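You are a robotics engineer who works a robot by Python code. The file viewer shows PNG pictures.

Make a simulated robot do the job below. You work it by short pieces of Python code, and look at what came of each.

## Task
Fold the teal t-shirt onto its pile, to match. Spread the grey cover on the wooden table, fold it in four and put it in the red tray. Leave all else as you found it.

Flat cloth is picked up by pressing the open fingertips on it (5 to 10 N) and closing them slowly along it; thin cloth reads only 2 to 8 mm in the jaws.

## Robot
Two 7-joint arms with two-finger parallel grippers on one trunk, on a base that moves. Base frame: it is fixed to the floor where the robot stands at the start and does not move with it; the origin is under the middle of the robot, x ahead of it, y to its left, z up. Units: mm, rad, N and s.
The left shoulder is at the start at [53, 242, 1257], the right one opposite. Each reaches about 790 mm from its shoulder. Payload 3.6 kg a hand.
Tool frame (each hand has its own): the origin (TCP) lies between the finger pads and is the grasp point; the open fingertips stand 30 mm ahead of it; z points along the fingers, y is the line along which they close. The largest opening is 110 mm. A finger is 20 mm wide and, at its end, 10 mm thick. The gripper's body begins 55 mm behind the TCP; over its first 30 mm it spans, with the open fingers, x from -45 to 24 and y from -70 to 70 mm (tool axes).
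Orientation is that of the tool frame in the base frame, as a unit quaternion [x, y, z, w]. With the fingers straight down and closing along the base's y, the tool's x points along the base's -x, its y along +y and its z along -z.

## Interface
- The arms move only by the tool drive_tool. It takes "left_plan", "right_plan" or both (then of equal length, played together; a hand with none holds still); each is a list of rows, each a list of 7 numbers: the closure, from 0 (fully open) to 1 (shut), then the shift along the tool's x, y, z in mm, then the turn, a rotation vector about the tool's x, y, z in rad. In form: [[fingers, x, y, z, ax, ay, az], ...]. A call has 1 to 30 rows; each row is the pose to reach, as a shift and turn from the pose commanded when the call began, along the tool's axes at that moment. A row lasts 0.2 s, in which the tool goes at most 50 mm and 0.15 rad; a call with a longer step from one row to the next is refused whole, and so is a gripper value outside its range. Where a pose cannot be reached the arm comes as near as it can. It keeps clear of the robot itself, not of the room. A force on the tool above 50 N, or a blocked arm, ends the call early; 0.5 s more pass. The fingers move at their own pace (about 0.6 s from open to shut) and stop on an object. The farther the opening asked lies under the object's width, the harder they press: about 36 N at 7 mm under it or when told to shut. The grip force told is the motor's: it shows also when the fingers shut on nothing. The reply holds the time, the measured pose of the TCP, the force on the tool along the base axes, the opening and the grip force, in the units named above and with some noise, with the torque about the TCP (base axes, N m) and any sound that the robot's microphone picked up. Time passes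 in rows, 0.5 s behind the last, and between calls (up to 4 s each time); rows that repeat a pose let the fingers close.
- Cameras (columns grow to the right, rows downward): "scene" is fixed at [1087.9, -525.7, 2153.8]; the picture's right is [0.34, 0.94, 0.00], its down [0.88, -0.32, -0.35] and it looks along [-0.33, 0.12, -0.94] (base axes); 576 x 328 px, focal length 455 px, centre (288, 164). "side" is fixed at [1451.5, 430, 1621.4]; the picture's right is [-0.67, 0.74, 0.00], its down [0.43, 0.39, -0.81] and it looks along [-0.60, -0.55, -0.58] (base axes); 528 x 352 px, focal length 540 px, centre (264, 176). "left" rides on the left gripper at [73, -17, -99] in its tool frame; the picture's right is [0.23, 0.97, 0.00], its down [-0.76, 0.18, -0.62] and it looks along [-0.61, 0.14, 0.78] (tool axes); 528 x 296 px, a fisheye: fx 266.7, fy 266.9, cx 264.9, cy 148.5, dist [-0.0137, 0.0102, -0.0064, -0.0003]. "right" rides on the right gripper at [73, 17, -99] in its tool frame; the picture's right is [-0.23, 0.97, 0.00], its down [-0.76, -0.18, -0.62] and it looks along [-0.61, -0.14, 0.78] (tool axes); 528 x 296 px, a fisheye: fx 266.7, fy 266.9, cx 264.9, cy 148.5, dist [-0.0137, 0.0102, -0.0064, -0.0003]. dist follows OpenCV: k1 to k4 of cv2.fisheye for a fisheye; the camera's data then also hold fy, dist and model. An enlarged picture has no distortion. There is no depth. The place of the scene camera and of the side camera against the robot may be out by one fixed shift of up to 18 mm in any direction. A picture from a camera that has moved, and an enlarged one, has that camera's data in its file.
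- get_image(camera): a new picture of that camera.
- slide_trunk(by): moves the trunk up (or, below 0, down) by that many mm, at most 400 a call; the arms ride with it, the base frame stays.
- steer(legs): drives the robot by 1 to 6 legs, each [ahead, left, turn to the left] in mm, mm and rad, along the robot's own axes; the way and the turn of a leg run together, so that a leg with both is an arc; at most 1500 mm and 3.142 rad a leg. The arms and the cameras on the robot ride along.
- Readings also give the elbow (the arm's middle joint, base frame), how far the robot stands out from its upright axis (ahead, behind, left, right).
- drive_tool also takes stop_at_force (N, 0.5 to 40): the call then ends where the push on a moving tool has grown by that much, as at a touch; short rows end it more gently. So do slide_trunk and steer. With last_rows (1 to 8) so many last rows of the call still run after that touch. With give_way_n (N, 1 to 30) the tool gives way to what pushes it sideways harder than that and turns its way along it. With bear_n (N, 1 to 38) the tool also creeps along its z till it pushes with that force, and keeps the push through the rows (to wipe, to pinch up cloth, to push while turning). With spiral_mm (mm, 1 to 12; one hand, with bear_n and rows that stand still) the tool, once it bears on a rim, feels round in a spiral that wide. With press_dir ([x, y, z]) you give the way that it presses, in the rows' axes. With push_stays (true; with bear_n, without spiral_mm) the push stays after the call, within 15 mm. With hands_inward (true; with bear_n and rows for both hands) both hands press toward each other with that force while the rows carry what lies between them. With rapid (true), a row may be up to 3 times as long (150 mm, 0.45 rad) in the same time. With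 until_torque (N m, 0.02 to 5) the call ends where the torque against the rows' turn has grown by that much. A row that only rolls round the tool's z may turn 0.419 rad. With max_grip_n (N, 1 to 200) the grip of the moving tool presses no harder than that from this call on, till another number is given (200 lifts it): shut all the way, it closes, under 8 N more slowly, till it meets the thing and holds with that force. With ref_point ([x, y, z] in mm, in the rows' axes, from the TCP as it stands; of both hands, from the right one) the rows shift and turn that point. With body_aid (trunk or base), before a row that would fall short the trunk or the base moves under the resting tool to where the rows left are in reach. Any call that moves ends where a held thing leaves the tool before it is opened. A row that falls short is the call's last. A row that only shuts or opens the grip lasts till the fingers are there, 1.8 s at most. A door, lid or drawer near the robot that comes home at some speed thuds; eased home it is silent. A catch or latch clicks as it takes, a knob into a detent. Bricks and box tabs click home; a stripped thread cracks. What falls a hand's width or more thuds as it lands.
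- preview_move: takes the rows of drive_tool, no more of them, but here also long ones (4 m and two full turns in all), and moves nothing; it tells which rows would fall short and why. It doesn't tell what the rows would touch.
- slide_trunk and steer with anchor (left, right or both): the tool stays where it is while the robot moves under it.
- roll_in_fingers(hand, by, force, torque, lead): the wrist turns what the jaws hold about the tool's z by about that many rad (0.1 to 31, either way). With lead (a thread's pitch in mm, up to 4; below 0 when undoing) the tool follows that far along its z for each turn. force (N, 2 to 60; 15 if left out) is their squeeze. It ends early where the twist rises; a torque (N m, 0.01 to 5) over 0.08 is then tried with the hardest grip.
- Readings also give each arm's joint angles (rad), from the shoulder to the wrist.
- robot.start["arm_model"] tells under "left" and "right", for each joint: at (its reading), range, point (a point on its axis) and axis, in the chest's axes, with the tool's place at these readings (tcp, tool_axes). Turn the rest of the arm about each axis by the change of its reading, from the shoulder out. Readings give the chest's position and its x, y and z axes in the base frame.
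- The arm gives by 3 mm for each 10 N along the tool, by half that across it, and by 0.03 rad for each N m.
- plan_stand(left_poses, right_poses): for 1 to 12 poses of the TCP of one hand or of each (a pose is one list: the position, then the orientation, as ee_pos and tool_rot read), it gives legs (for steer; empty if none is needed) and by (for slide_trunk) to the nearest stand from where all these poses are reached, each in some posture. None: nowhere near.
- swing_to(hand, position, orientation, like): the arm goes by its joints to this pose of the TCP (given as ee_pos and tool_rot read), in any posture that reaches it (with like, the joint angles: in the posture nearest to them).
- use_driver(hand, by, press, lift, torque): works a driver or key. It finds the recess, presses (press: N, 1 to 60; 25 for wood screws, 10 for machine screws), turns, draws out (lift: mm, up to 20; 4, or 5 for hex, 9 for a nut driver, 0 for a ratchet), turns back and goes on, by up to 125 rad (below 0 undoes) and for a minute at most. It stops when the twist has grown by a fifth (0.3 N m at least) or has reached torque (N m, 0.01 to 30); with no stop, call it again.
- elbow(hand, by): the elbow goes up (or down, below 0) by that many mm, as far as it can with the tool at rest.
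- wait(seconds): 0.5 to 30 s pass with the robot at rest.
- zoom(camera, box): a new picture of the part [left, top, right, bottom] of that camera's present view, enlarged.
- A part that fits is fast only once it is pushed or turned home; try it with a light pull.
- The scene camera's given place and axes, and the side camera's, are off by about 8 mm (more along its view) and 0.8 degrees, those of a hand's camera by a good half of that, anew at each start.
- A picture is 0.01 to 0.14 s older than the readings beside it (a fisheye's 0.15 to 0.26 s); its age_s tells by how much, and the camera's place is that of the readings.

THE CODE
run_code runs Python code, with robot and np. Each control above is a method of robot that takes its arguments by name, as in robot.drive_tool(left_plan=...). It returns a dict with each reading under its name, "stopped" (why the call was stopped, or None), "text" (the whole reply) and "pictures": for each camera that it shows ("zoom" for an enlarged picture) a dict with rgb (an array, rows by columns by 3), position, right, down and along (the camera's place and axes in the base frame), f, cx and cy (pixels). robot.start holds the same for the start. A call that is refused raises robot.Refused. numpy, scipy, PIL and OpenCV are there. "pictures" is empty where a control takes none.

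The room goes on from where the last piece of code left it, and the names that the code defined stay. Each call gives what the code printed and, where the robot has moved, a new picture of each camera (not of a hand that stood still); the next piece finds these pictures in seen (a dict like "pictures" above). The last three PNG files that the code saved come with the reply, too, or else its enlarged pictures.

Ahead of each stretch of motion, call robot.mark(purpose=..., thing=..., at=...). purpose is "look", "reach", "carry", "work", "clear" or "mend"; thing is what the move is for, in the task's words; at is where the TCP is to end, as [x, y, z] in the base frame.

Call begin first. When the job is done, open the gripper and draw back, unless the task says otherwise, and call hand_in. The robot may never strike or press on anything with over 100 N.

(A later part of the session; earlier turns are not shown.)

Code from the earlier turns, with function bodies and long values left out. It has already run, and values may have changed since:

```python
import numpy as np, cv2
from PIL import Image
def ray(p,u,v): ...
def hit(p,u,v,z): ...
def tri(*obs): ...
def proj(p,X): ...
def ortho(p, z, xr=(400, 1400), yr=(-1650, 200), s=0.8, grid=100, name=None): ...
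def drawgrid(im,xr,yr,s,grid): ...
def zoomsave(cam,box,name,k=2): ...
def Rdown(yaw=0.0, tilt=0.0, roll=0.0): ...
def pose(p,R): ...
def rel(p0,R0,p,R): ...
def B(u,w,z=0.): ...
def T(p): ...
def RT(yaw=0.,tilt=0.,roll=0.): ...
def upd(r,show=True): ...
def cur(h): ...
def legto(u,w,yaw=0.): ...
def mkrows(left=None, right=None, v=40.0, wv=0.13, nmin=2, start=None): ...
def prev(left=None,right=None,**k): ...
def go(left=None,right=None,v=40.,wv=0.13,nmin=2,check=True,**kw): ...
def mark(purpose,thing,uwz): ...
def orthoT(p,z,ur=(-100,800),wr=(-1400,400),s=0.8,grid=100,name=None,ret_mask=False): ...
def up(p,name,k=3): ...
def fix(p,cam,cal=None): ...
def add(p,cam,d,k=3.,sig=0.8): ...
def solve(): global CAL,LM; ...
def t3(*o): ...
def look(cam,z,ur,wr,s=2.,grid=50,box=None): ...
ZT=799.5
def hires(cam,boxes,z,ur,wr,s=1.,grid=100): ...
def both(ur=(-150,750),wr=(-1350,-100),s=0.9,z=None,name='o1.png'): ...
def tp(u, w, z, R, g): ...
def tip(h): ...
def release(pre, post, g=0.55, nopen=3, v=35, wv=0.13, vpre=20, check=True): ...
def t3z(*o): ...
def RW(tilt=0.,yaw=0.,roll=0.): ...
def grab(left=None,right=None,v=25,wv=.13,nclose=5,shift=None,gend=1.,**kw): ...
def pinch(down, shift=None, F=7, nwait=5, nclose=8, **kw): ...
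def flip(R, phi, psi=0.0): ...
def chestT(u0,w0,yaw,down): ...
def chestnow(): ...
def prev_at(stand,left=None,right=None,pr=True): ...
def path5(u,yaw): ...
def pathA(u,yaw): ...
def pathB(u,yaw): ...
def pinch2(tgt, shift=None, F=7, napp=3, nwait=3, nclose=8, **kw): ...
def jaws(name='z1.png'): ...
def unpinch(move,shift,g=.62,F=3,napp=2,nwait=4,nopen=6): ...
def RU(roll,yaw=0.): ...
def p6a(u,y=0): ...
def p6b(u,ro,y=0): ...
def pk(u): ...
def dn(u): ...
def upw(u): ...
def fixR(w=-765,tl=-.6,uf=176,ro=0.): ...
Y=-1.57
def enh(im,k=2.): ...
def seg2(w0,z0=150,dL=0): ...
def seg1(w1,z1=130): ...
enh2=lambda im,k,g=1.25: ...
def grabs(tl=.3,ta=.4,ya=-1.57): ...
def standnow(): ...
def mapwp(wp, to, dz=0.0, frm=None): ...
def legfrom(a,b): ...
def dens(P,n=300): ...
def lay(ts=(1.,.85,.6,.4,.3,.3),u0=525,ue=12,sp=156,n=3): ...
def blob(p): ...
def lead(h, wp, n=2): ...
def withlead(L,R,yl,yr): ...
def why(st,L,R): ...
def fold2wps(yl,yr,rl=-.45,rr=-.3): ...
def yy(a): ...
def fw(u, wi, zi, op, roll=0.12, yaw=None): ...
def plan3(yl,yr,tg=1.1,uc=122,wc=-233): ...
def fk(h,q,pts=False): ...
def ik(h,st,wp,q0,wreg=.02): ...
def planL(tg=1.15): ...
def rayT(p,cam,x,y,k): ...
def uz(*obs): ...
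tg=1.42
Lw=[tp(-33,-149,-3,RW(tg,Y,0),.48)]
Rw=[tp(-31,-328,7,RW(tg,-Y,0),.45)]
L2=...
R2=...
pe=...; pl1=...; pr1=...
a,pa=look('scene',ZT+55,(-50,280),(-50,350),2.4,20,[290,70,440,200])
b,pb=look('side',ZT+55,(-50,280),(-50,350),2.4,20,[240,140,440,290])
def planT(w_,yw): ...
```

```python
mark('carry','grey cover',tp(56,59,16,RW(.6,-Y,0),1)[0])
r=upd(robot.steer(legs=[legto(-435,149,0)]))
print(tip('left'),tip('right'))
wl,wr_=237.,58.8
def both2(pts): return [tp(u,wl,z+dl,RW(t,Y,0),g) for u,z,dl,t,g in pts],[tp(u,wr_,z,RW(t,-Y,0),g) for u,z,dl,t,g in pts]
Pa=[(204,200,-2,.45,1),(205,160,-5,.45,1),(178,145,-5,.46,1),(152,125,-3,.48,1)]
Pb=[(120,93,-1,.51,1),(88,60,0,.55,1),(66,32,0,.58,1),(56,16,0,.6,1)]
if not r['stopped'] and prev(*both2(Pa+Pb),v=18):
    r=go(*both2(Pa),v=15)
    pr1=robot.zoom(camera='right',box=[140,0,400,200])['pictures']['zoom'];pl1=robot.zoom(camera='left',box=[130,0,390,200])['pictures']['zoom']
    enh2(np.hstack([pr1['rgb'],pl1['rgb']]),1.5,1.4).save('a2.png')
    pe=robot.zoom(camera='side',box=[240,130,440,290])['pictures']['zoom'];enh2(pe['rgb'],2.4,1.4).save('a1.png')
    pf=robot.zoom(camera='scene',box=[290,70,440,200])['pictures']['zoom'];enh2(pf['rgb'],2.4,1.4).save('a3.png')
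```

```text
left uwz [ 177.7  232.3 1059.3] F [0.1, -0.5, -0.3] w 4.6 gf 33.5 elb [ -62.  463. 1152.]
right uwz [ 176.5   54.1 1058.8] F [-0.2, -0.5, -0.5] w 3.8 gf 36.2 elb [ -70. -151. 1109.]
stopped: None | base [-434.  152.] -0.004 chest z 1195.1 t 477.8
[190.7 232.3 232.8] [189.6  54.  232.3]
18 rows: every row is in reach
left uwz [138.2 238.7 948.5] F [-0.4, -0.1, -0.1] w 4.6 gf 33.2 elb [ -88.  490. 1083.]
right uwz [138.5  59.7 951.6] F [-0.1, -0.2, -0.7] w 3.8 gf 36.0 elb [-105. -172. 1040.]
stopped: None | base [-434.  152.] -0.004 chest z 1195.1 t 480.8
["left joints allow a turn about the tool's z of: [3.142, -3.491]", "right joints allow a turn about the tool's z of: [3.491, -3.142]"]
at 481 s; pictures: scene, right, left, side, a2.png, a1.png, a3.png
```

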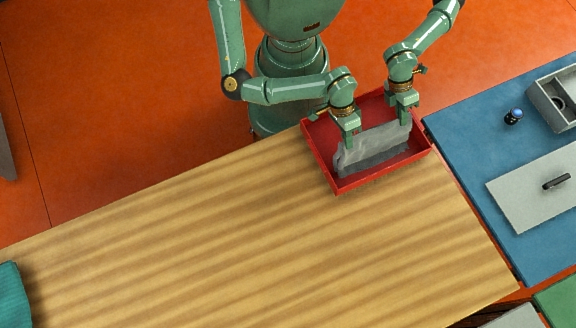

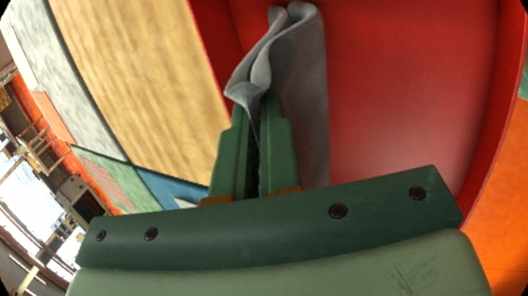

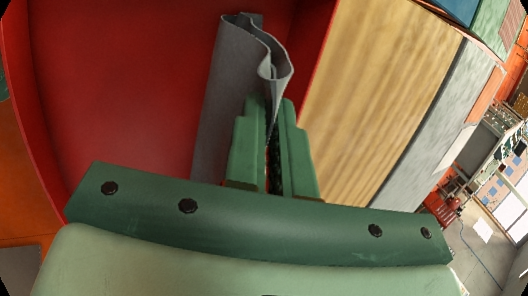

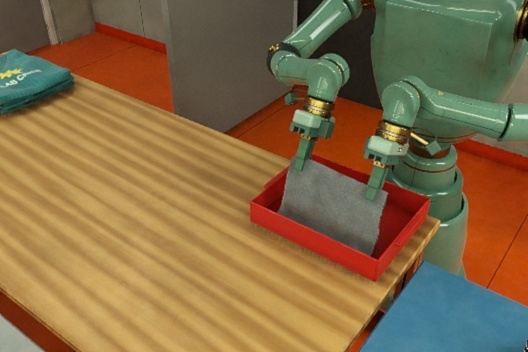

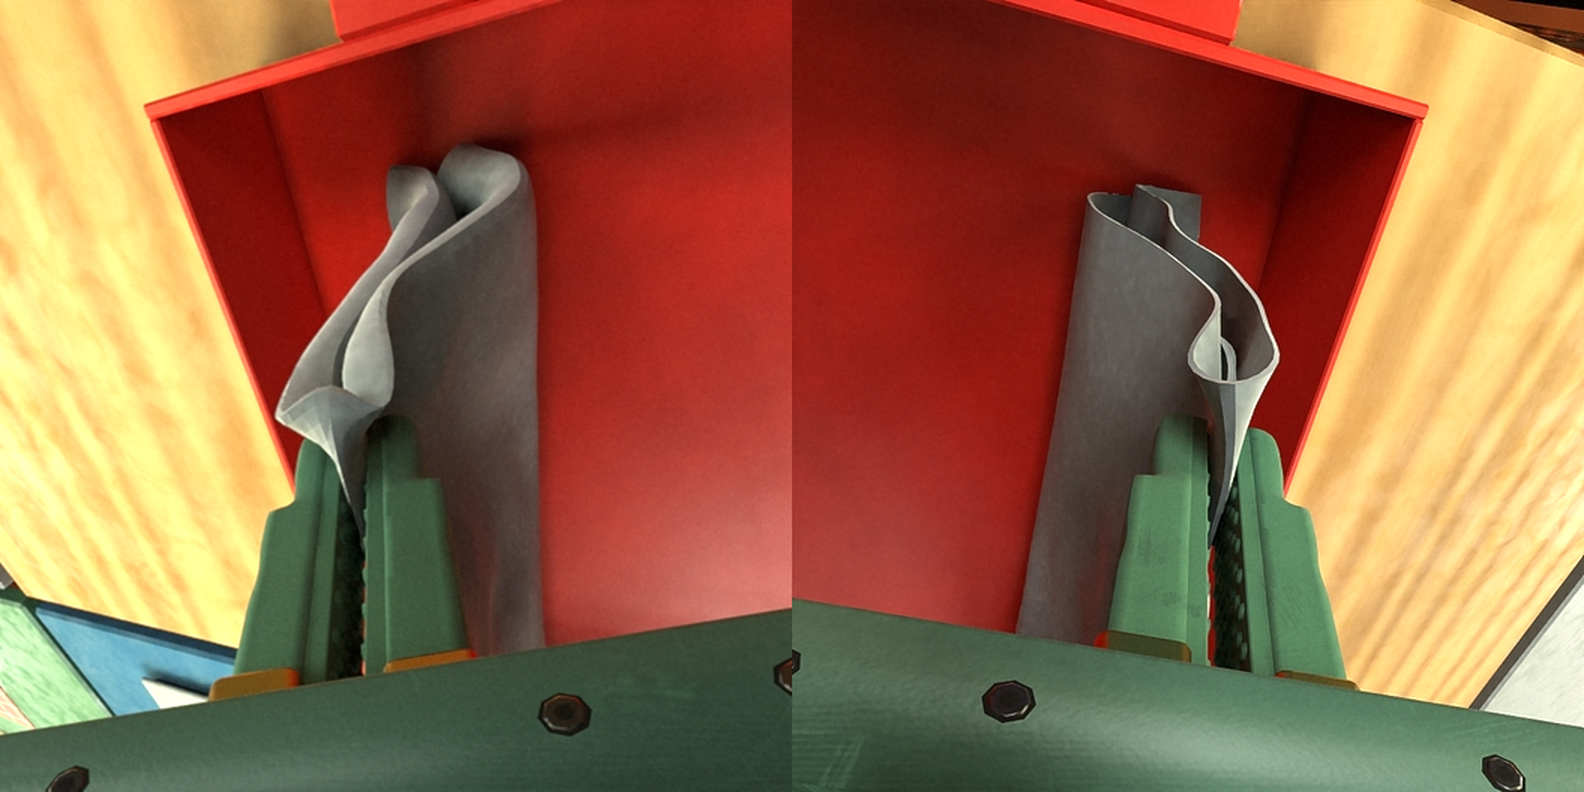

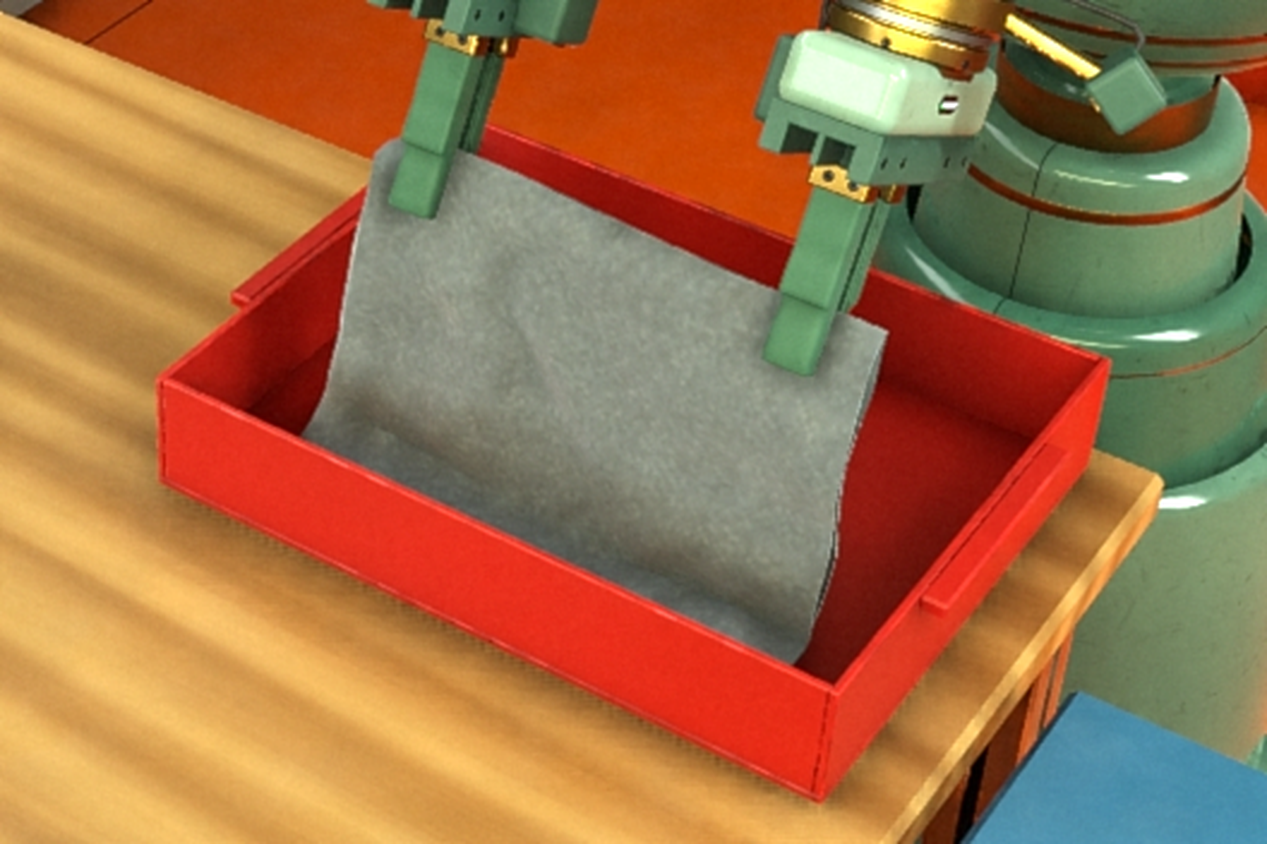

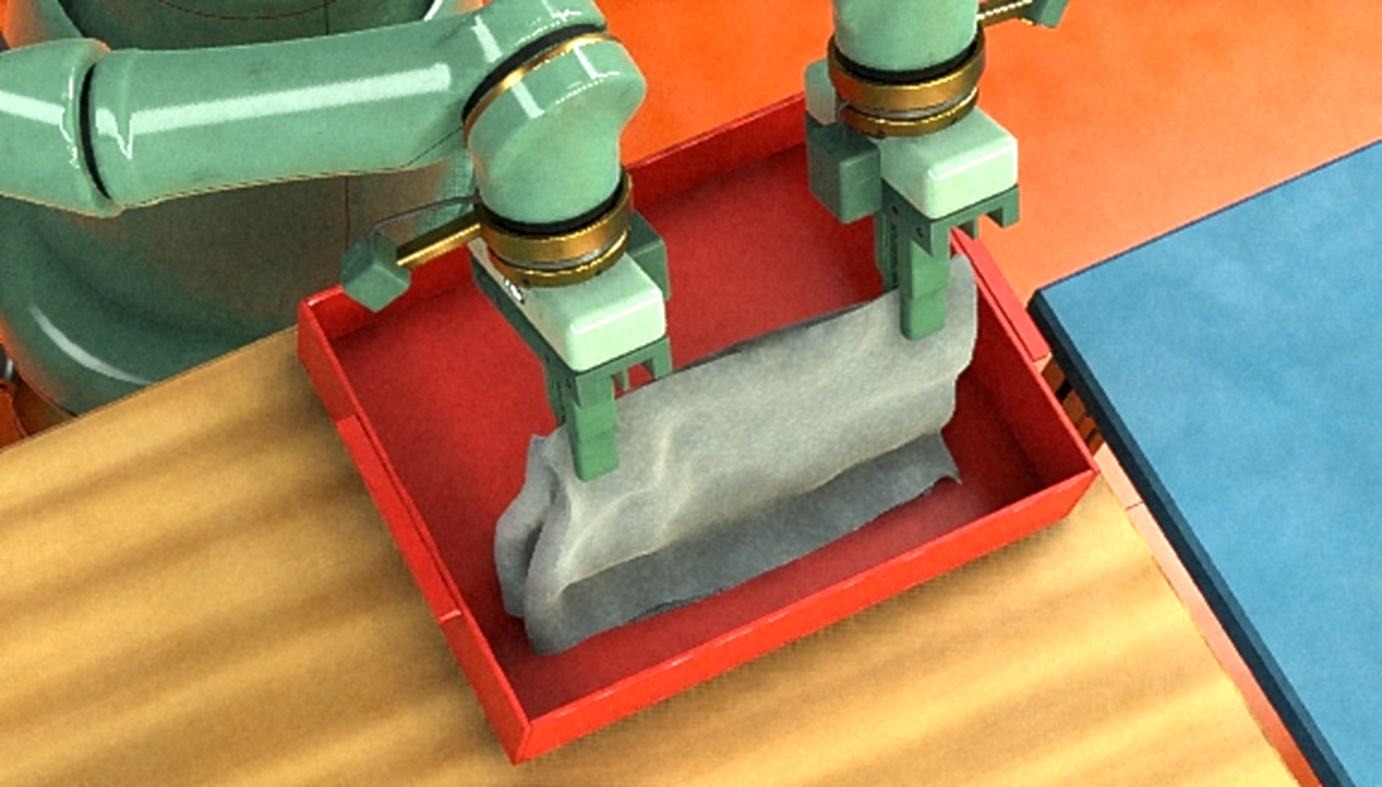

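```python
Pb=[(118,96,-1,.51,1),(85,62,0,.55,1),(64,34,0,.58,1),(55,17,0,.6,1)]
if prev(*both2(Pb),v=15):
    r=go(*both2(Pb),v=15)
    print(tip('left'),tip('right'))
    pr1=robot.zoom(camera='right',box=[60,0,360,200])['pictures']['zoom'];pl1=robot.zoom(camera='left',box=[170,0,470,200])['pictures']['zoom']
    enh2(np.hstack([pr1['rgb'],pl1['rgb']]),1.6,1.4).save('a2.png')
    pe=robot.zoom(camera='side',box=[240,130,440,290])['pictures']['zoom'];enh2(pe['rgb'],2.4,1.4).save('a1.png')
    a,pf=look('scene',ZT+8,(-50,280),(-50,350),2.6,20,[290,70,440,200]);enh2(a,1,1.3).save('a3.png')
```

```text
12 rows: every row is in reach
left uwz [ 38.  236.2 840.4] F [-0.7, -0.2, 0.2] w 4.6 gf 33.6 elb [-141.  517. 1013.]
right uwz [ 37.5  59.3 843.3] F [-0.6, -0.3, 5.6] w 4.0 gf 35.9 elb [-176. -209.  973.]
stopped: None | base [-434.  152.] -0.004 chest z 1195.2 t 484.1
["left joints allow a turn about the tool's z of: [4.014, -3.491]", "right joints allow a turn about the tool's z of: [2.793, -4.014]"]
[ 55.  236.1  16.2] [54.6 59.3 19.2]
at 486 s; pictures: scene, right, left, side, a2.png, a1.png, a3.png
```

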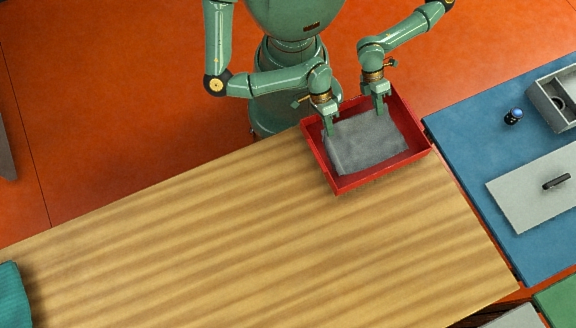

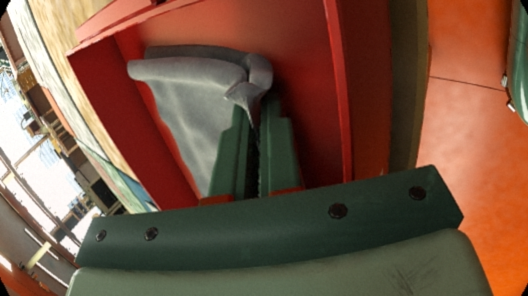

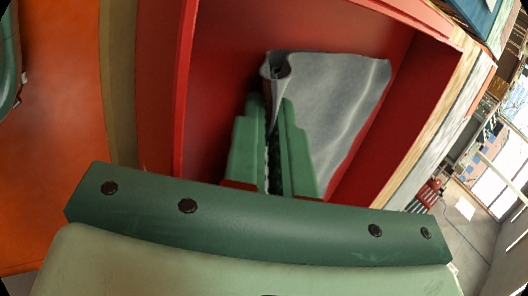

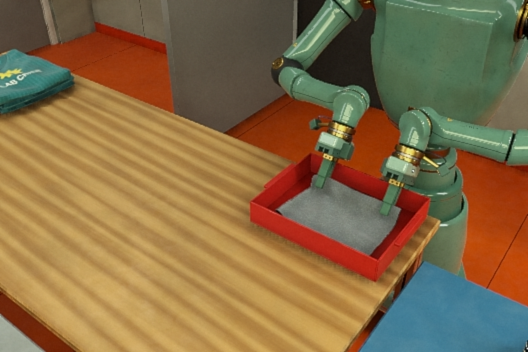

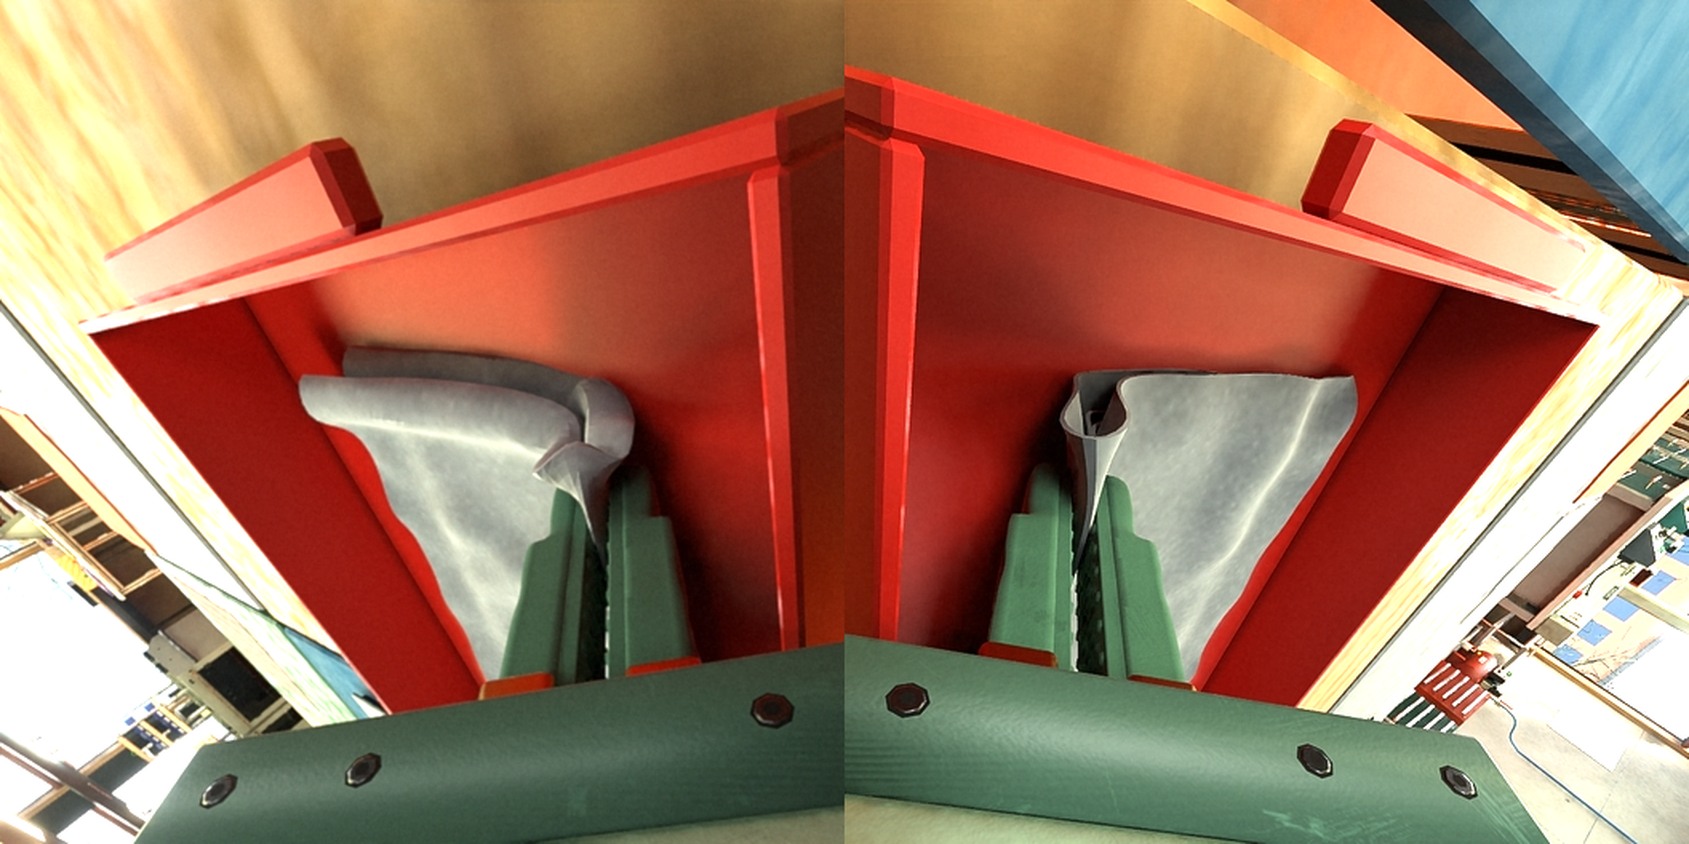

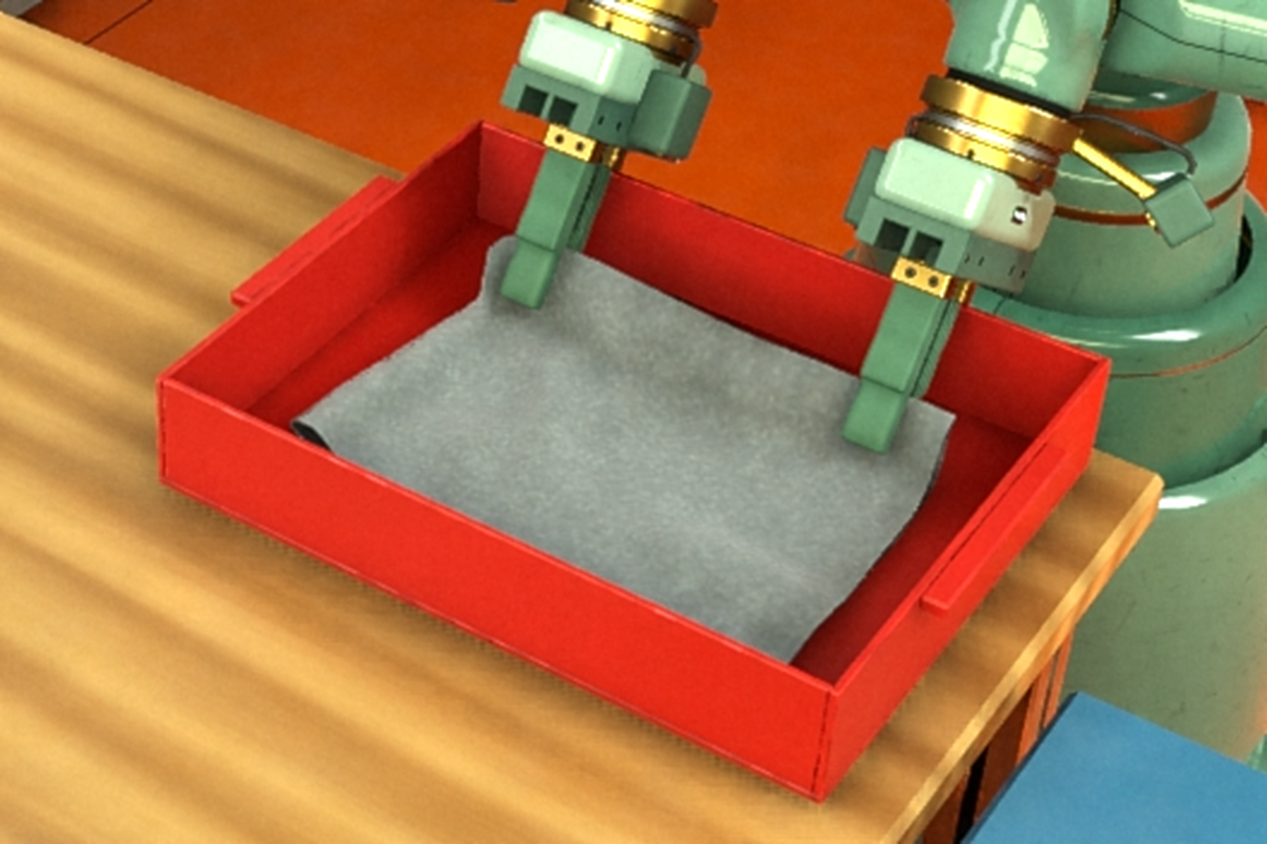

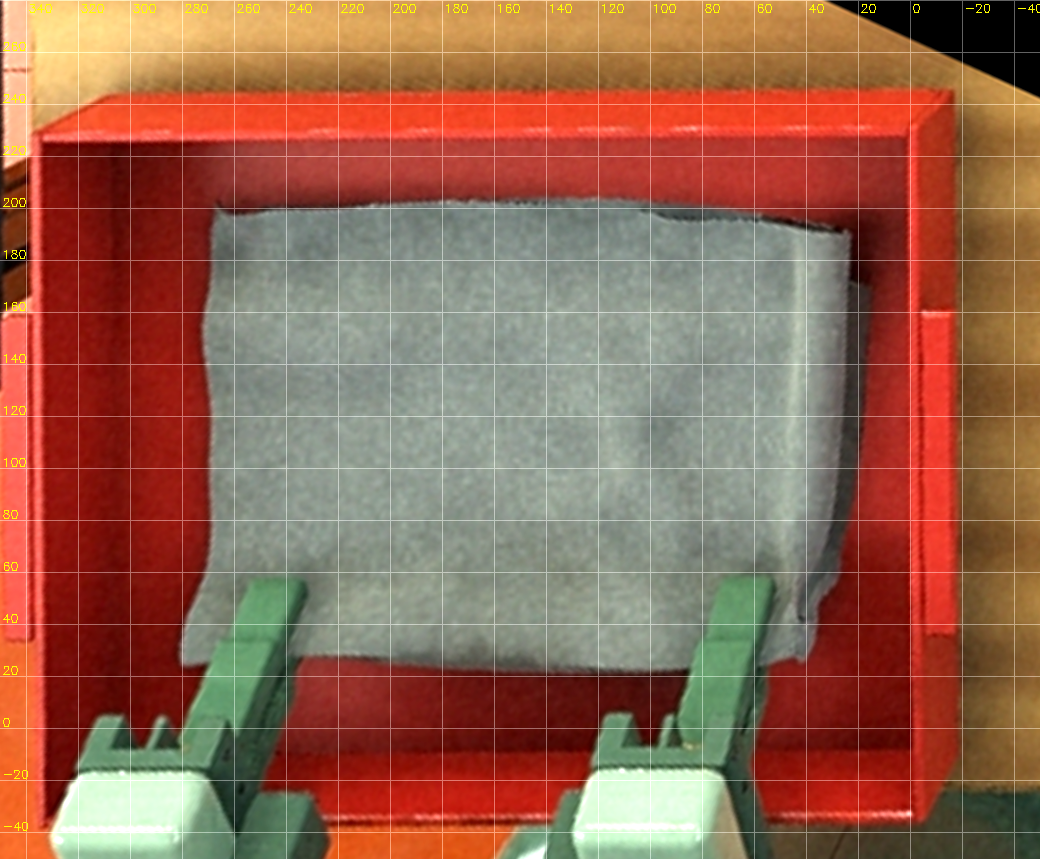

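```python
Pc=[(58,22,0,.6,.8),(50,34,0,.6,.77),(36,58,0,.6,.74),(20,110,0,.55,.6)]
if prev(*both2(Pc),v=10):
    L_,R_=both2(Pc)
    mark('clear','grey cover',R_[-1][0])
    rows=mkrows(L_[:1],R_[:1],v=3,nmin=3);n0=len(rows['left_plan']);print(n0)
    r=release({'left':[tp(57,wl,20,RW(.6,Y,0),1)],'right':[tp(57,wr_,21,RW(.6,-Y,0),1)]},{'left':L_[1:],'right':R_[1:]},g=.8,nopen=3,v=14,vpre=10)
    print(tip('left'),tip('right'))
    pr1=robot.zoom(camera='right',box=[60,0,360,200])['pictures']['zoom'];pl1=robot.zoom(camera='left',box=[170,0,470,200])['pictures']['zoom']
    enh2(np.hstack([pr1['rgb'],pl1['rgb']]),1.6,1.4).save('a2.png')
    pe=robot.zoom(camera='side',box=[240,130,440,290])['pictures']['zoom'];enh2(pe['rgb'],2.4,1.4).save('a1.png')
    a,pf=look('scene',ZT+8,(-50,280),(-50,350),2.6,20,[290,70,440,200]);enh2(a,1,1.3).save('a3.png')
```

```text
12 rows: every row is in reach
4
left uwz [  4.6 237.1 935.5] F [-0.4, 0.2, -0.4] w 44.5 gf 0.0 elb [-118.  521. 1048.]
right uwz [  5.8  58.9 933.2] F [-0.1, -0.3, -0.2] w 44.5 gf 0.1 elb [-159. -200.  985.]
stopped: None | base [-434.  152.] -0.004 chest z 1195.2 t 492.2
["left joints allow a turn about the tool's z of: [3.84, -3.142]", "right joints allow a turn about the tool's z of: [3.142, -3.665]"]
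[ 20.3 237.1 110.4] [ 21.4  58.9 108. ]
at 492 s; pictures: scene, right, left, side, a2.png, a1.png, a3.png
```

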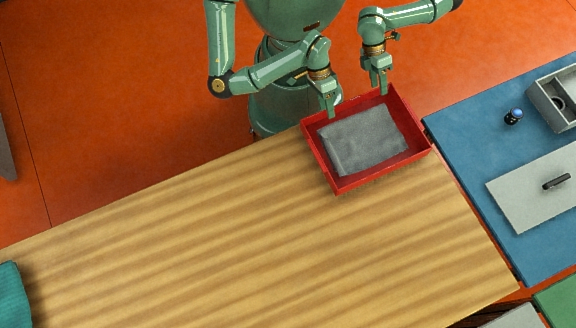

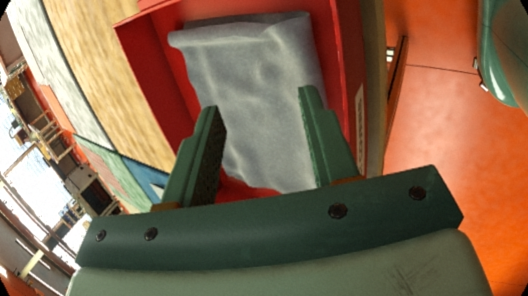

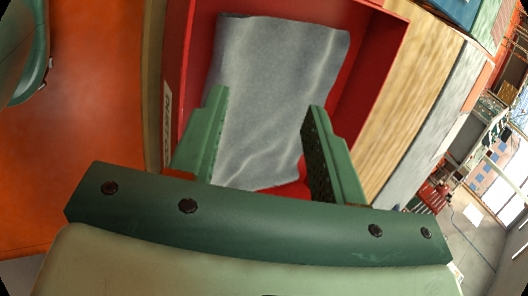

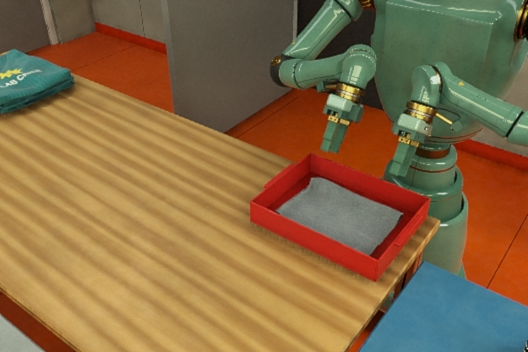

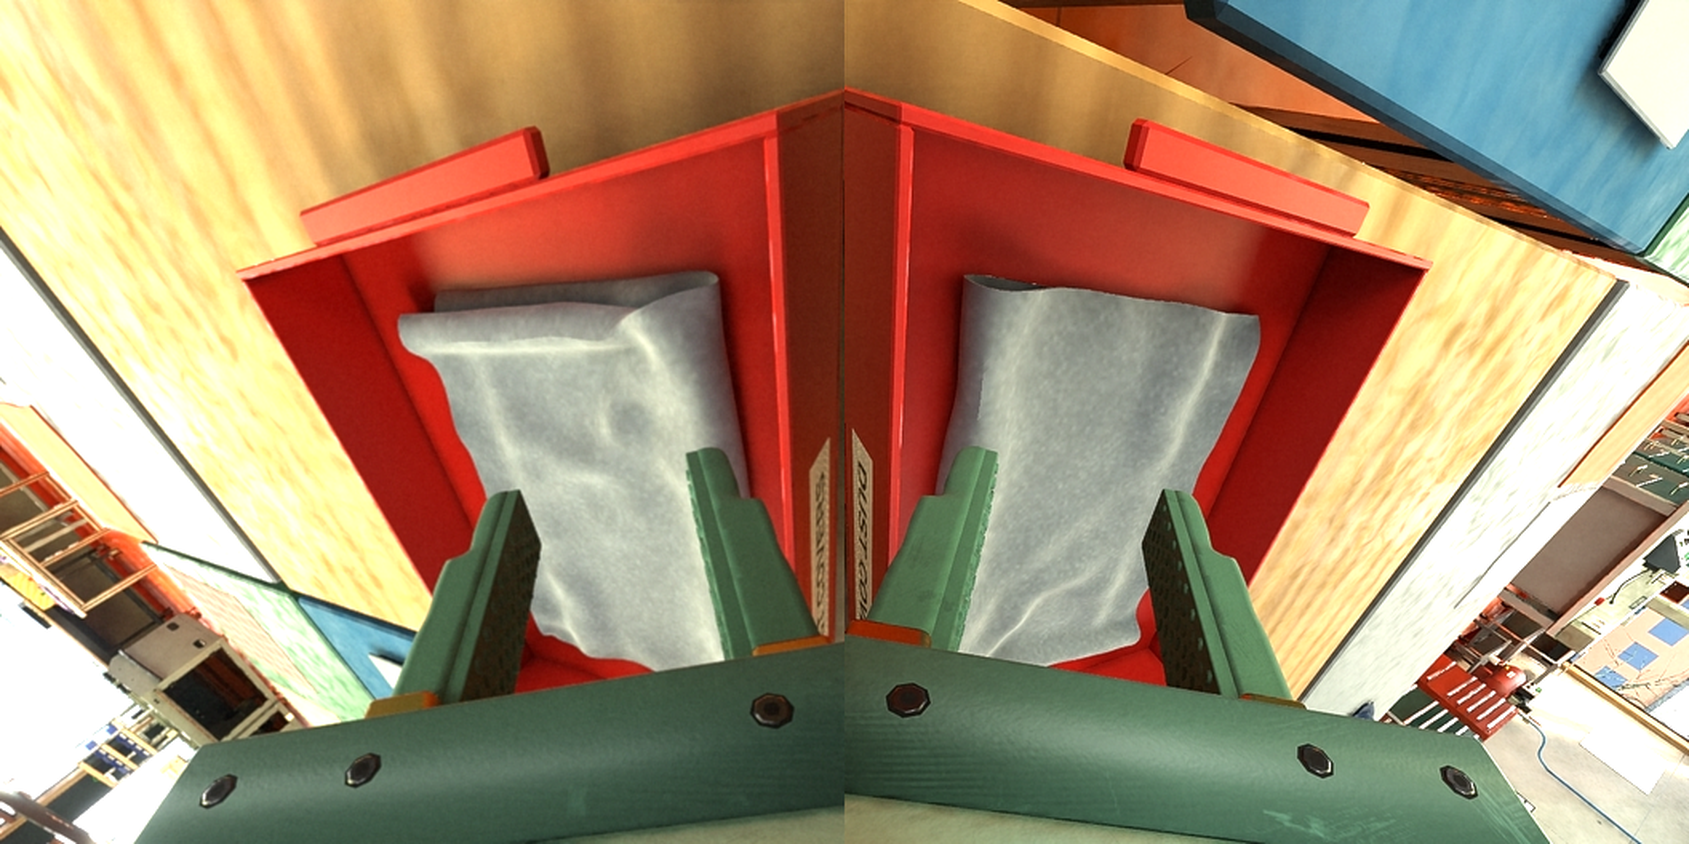

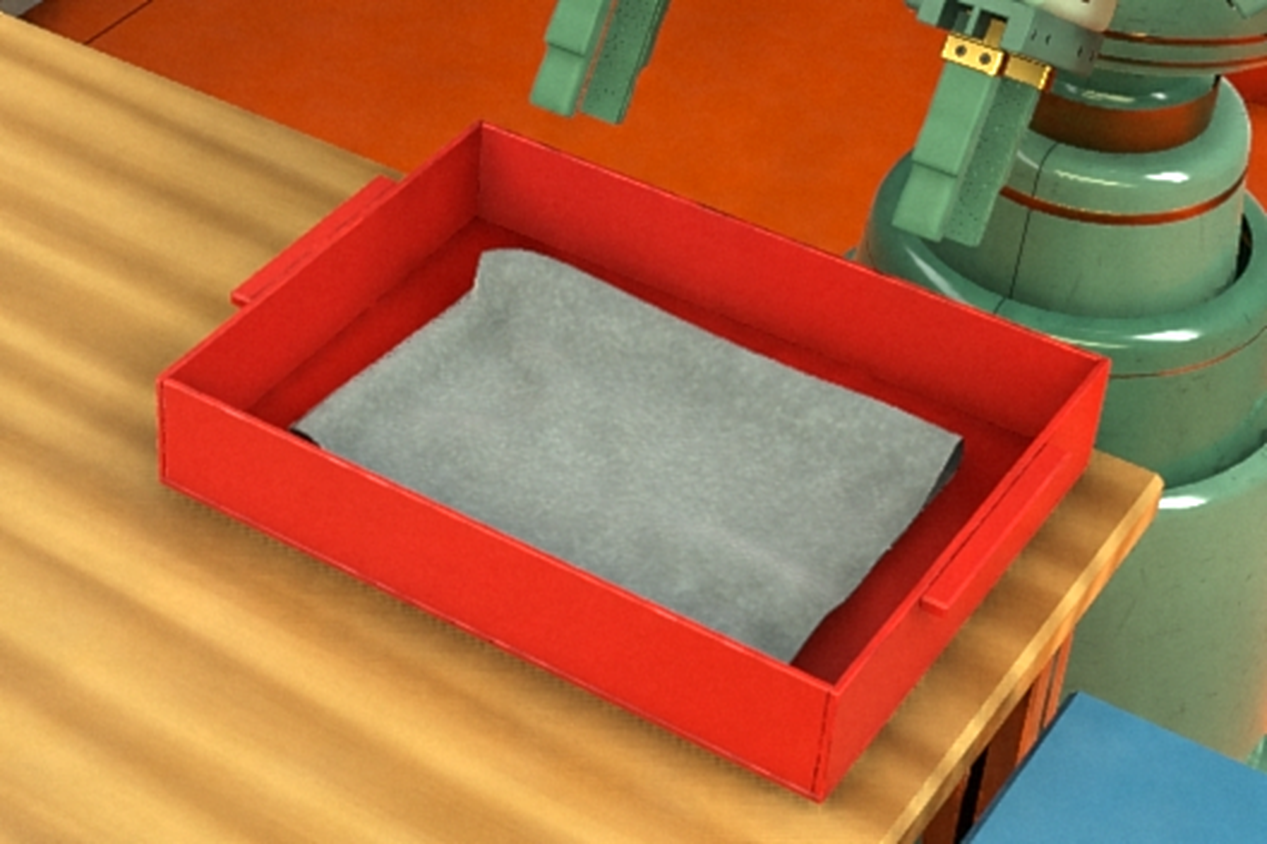

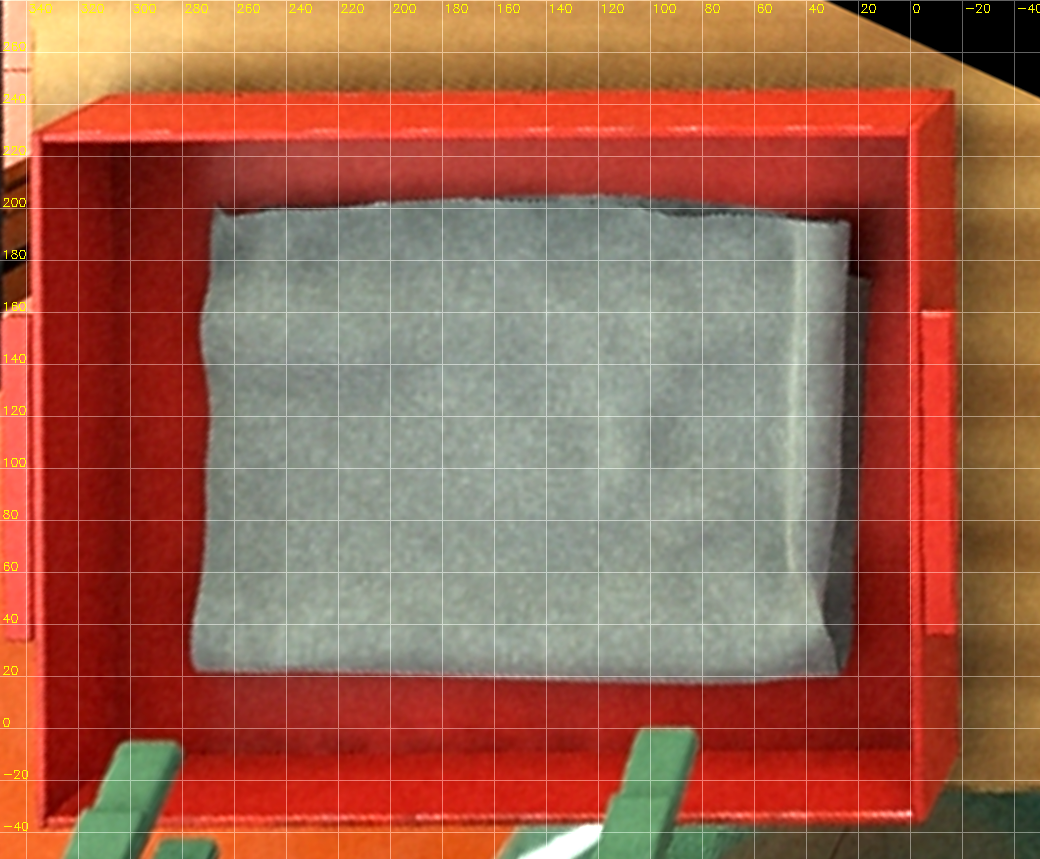

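```python
pl1=robot.zoom(camera='left',box=[205,0,365,70])['pictures']['zoom'];enh2(pl1['rgb'],2.4,1.5).save('a1.png')
pf=robot.zoom(camera='scene',box=[335,130,420,185])['pictures']['zoom'];enh2(pf['rgb'],2.4,1.6).save('a2.png')
pe=robot.zoom(camera='side',box=[355,200,415,260])['pictures']['zoom'];enh2(pe['rgb'],2.4,1.7).save('a3.png')
```

```text
at 492 s; pictures: a1.png, a2.png, a3.png
```

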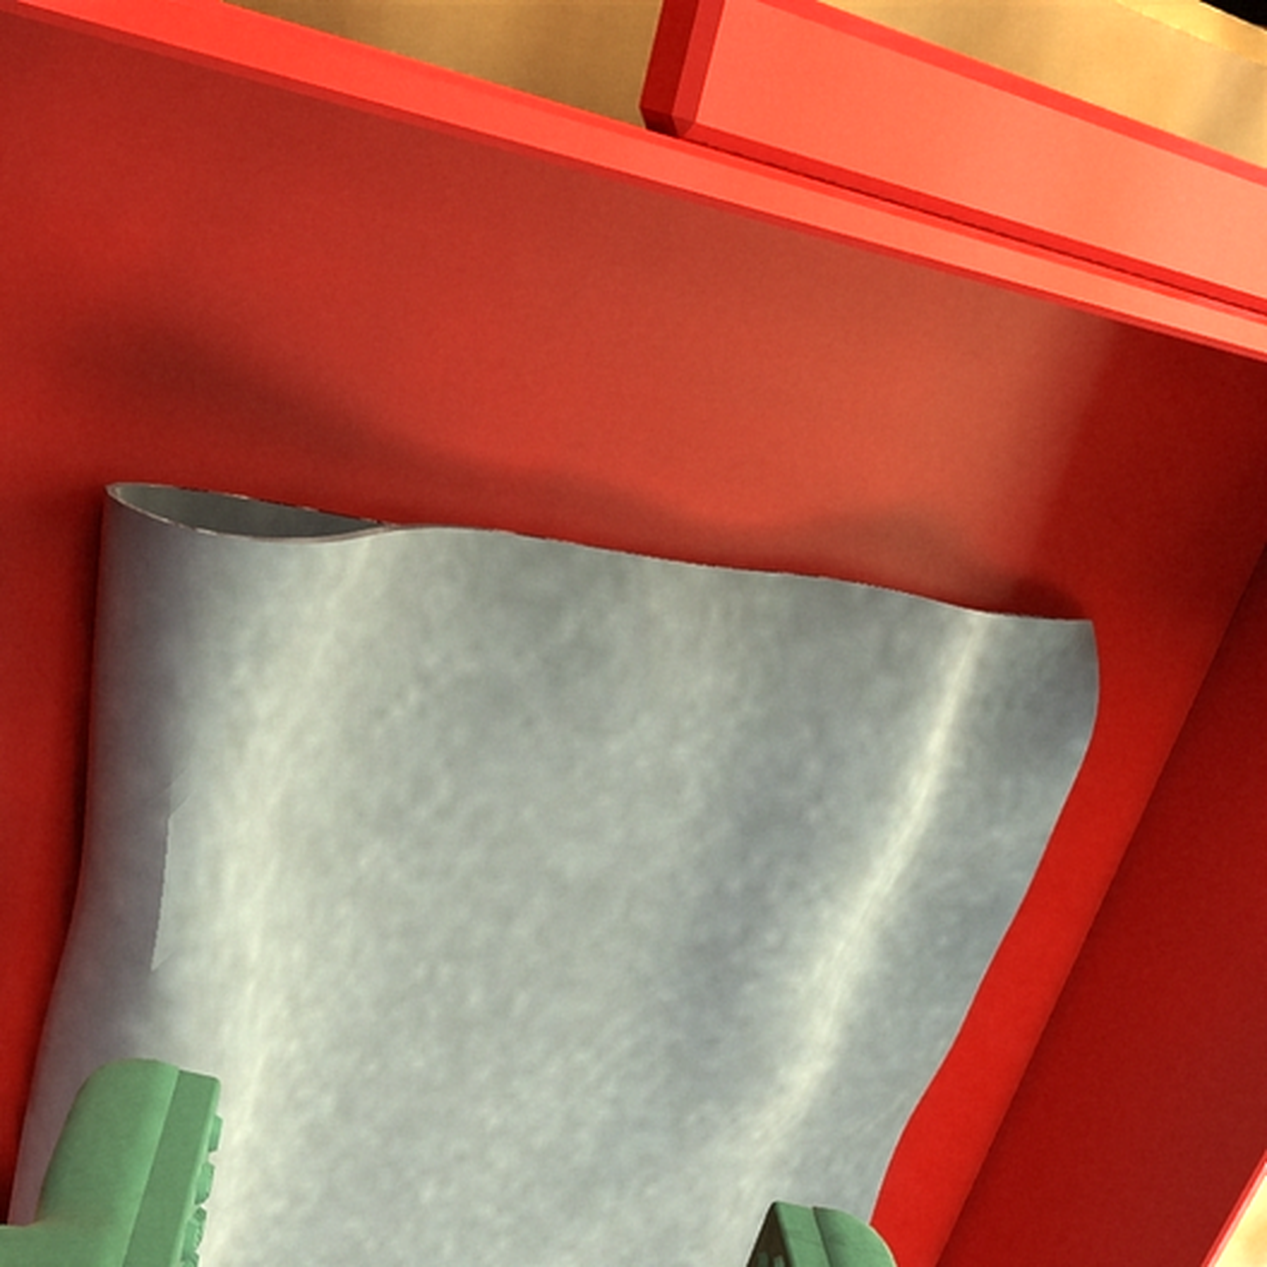

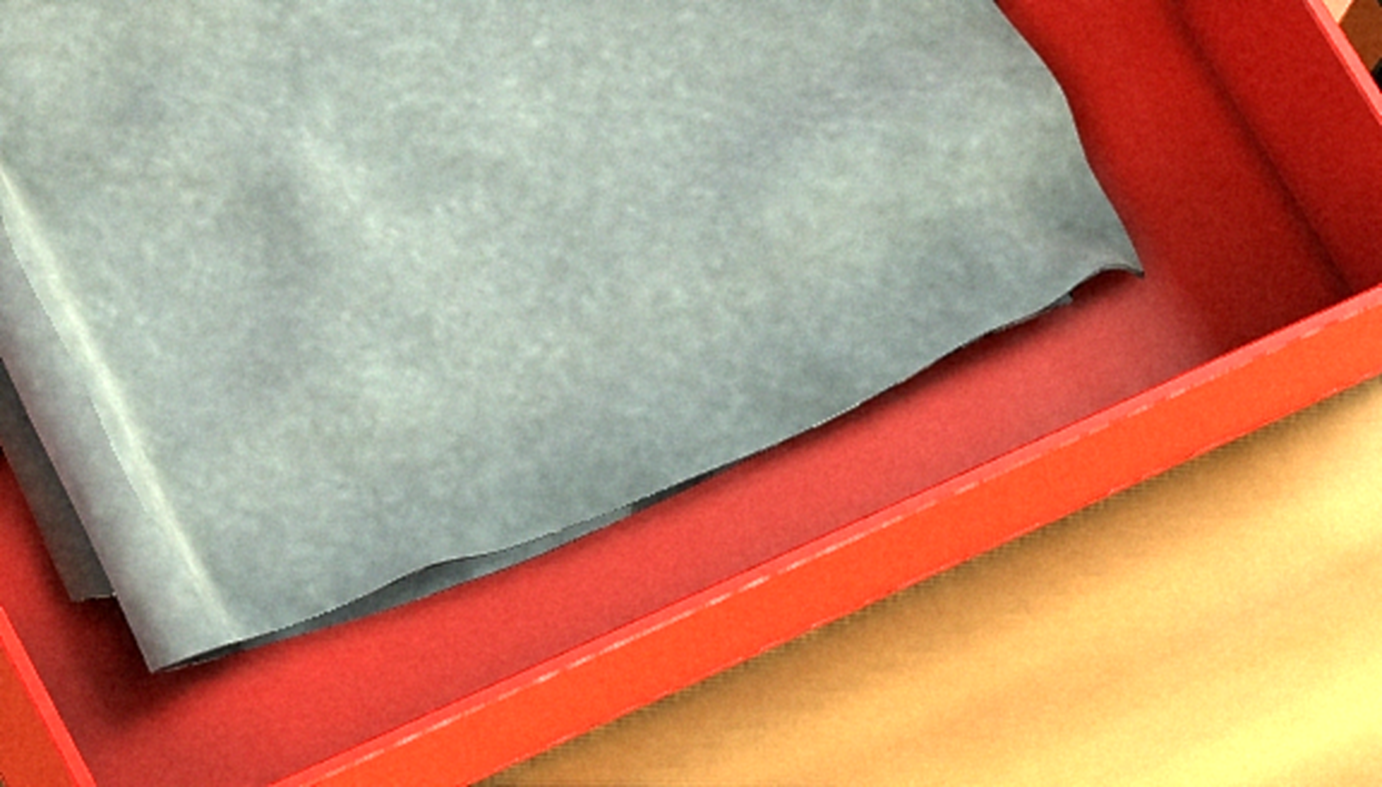

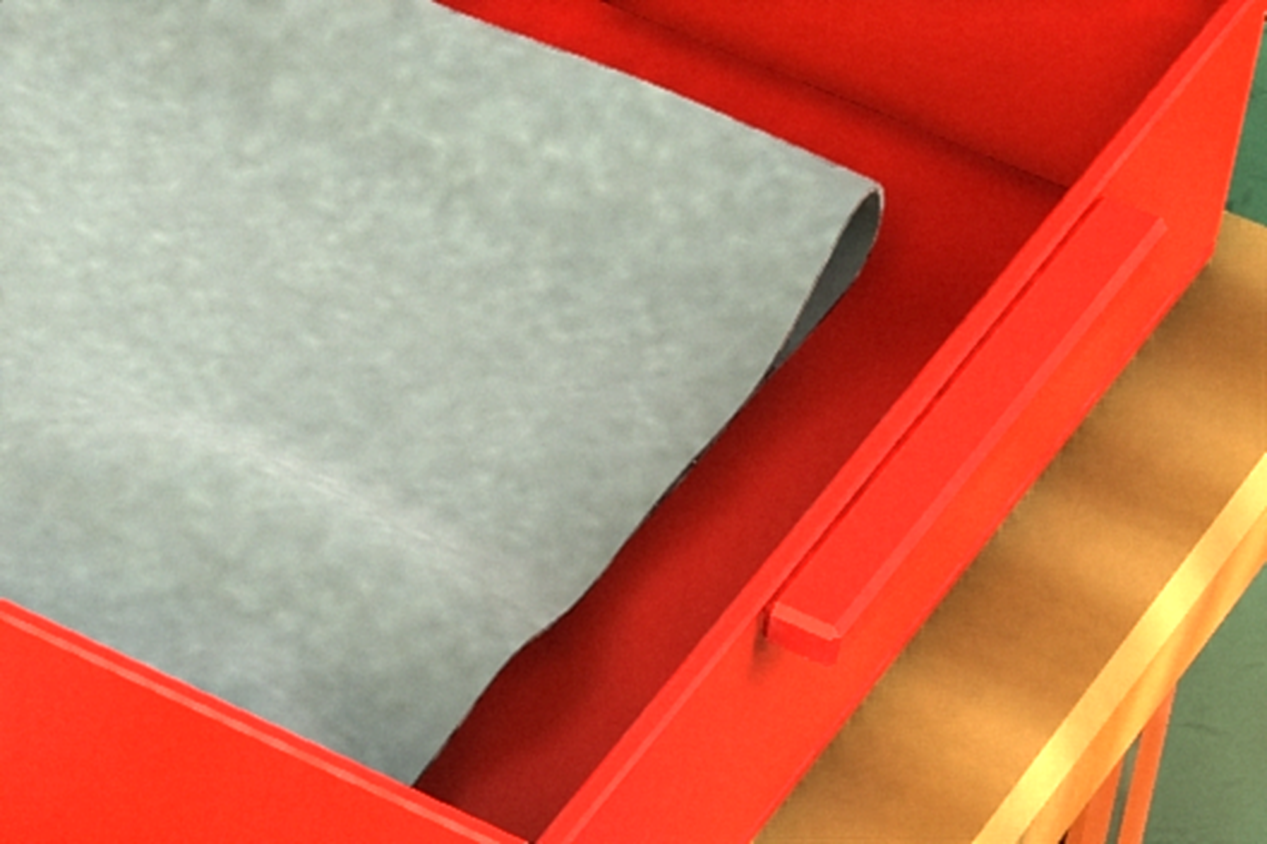

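```python
Lw=[tp(-110,275,165,RW(.4,Y,0),0.)];Rw=[tp(-110,22,165,RW(.4,-Y,0),0.)]
if not prev(Lw,Rw,v=30):
    Lw=[tp(-70,275,165,RW(.3,Y,0),0.)];Rw=[tp(-70,22,165,RW(.3,-Y,0),0.)]
if prev(Lw,Rw,v=30):
    mark('clear','grey cover',Rw[-1][0])
    r=go(Lw,Rw,v=30)
s0=robot.start['pictures']
sc=robot.get_image(camera='scene')['pictures']['scene'];sd=robot.get_image(camera='side')['pictures']['side']
Image.fromarray(np.vstack([s0['scene']['rgb'],sc['rgb']])).resize((1152,1312),Image.LANCZOS).save('a1.png')
Image.fromarray(np.vstack([s0['side']['rgb'],sd['rgb']])).resize((1056,1408),Image.LANCZOS).save('a2.png')
pz=robot.zoom(camera='side',box=[0,35,100,125])['pictures']['zoom'];enh2(pz['rgb'],2,1.3).save('a3.png')
```

```text
6 rows: left hand would fall short: row 5, 6 (row 5: joint 4 at its end (1 is at the shoulder); short by 29.0 mm and 0.035 rad; the last pose is in reach with the trunk moved by 100.0 mm; with body_aid the robot looks for a place from which the rows are in reach)
right hand would fall short: row 4, 5, 6 (row 4: joint 4 at its end (1 is at the shoulder); short by 4.0 mm and 0.0 rad; the last pose is in reach with the trunk moved by 100.0 mm; with body_aid the robot looks for a place from which the rows are in reach)
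5 rows: every row is in reach
left uwz [-79.6 274.  992.7] F [-0.3, 0.1, -0.1] w 109.6 gf 0.2 elb [-108.  557. 1120.]
right uwz [-79.1  22.3 993. ] F [0.1, -0.4, -0.5] w 109.6 gf 0.1 elb [-117. -256. 1099.]
stopped: None | base [-434.  152.] -0.004 chest z 1195.3 t 493.7
["left joints allow a turn about the tool's z of: [4.189, -2.094]", "right joints allow a turn about the tool's z of: [2.094, -4.189]"]
at 494 s; pictures: scene, right, left, side, a1.png, a2.png, a3.png
```

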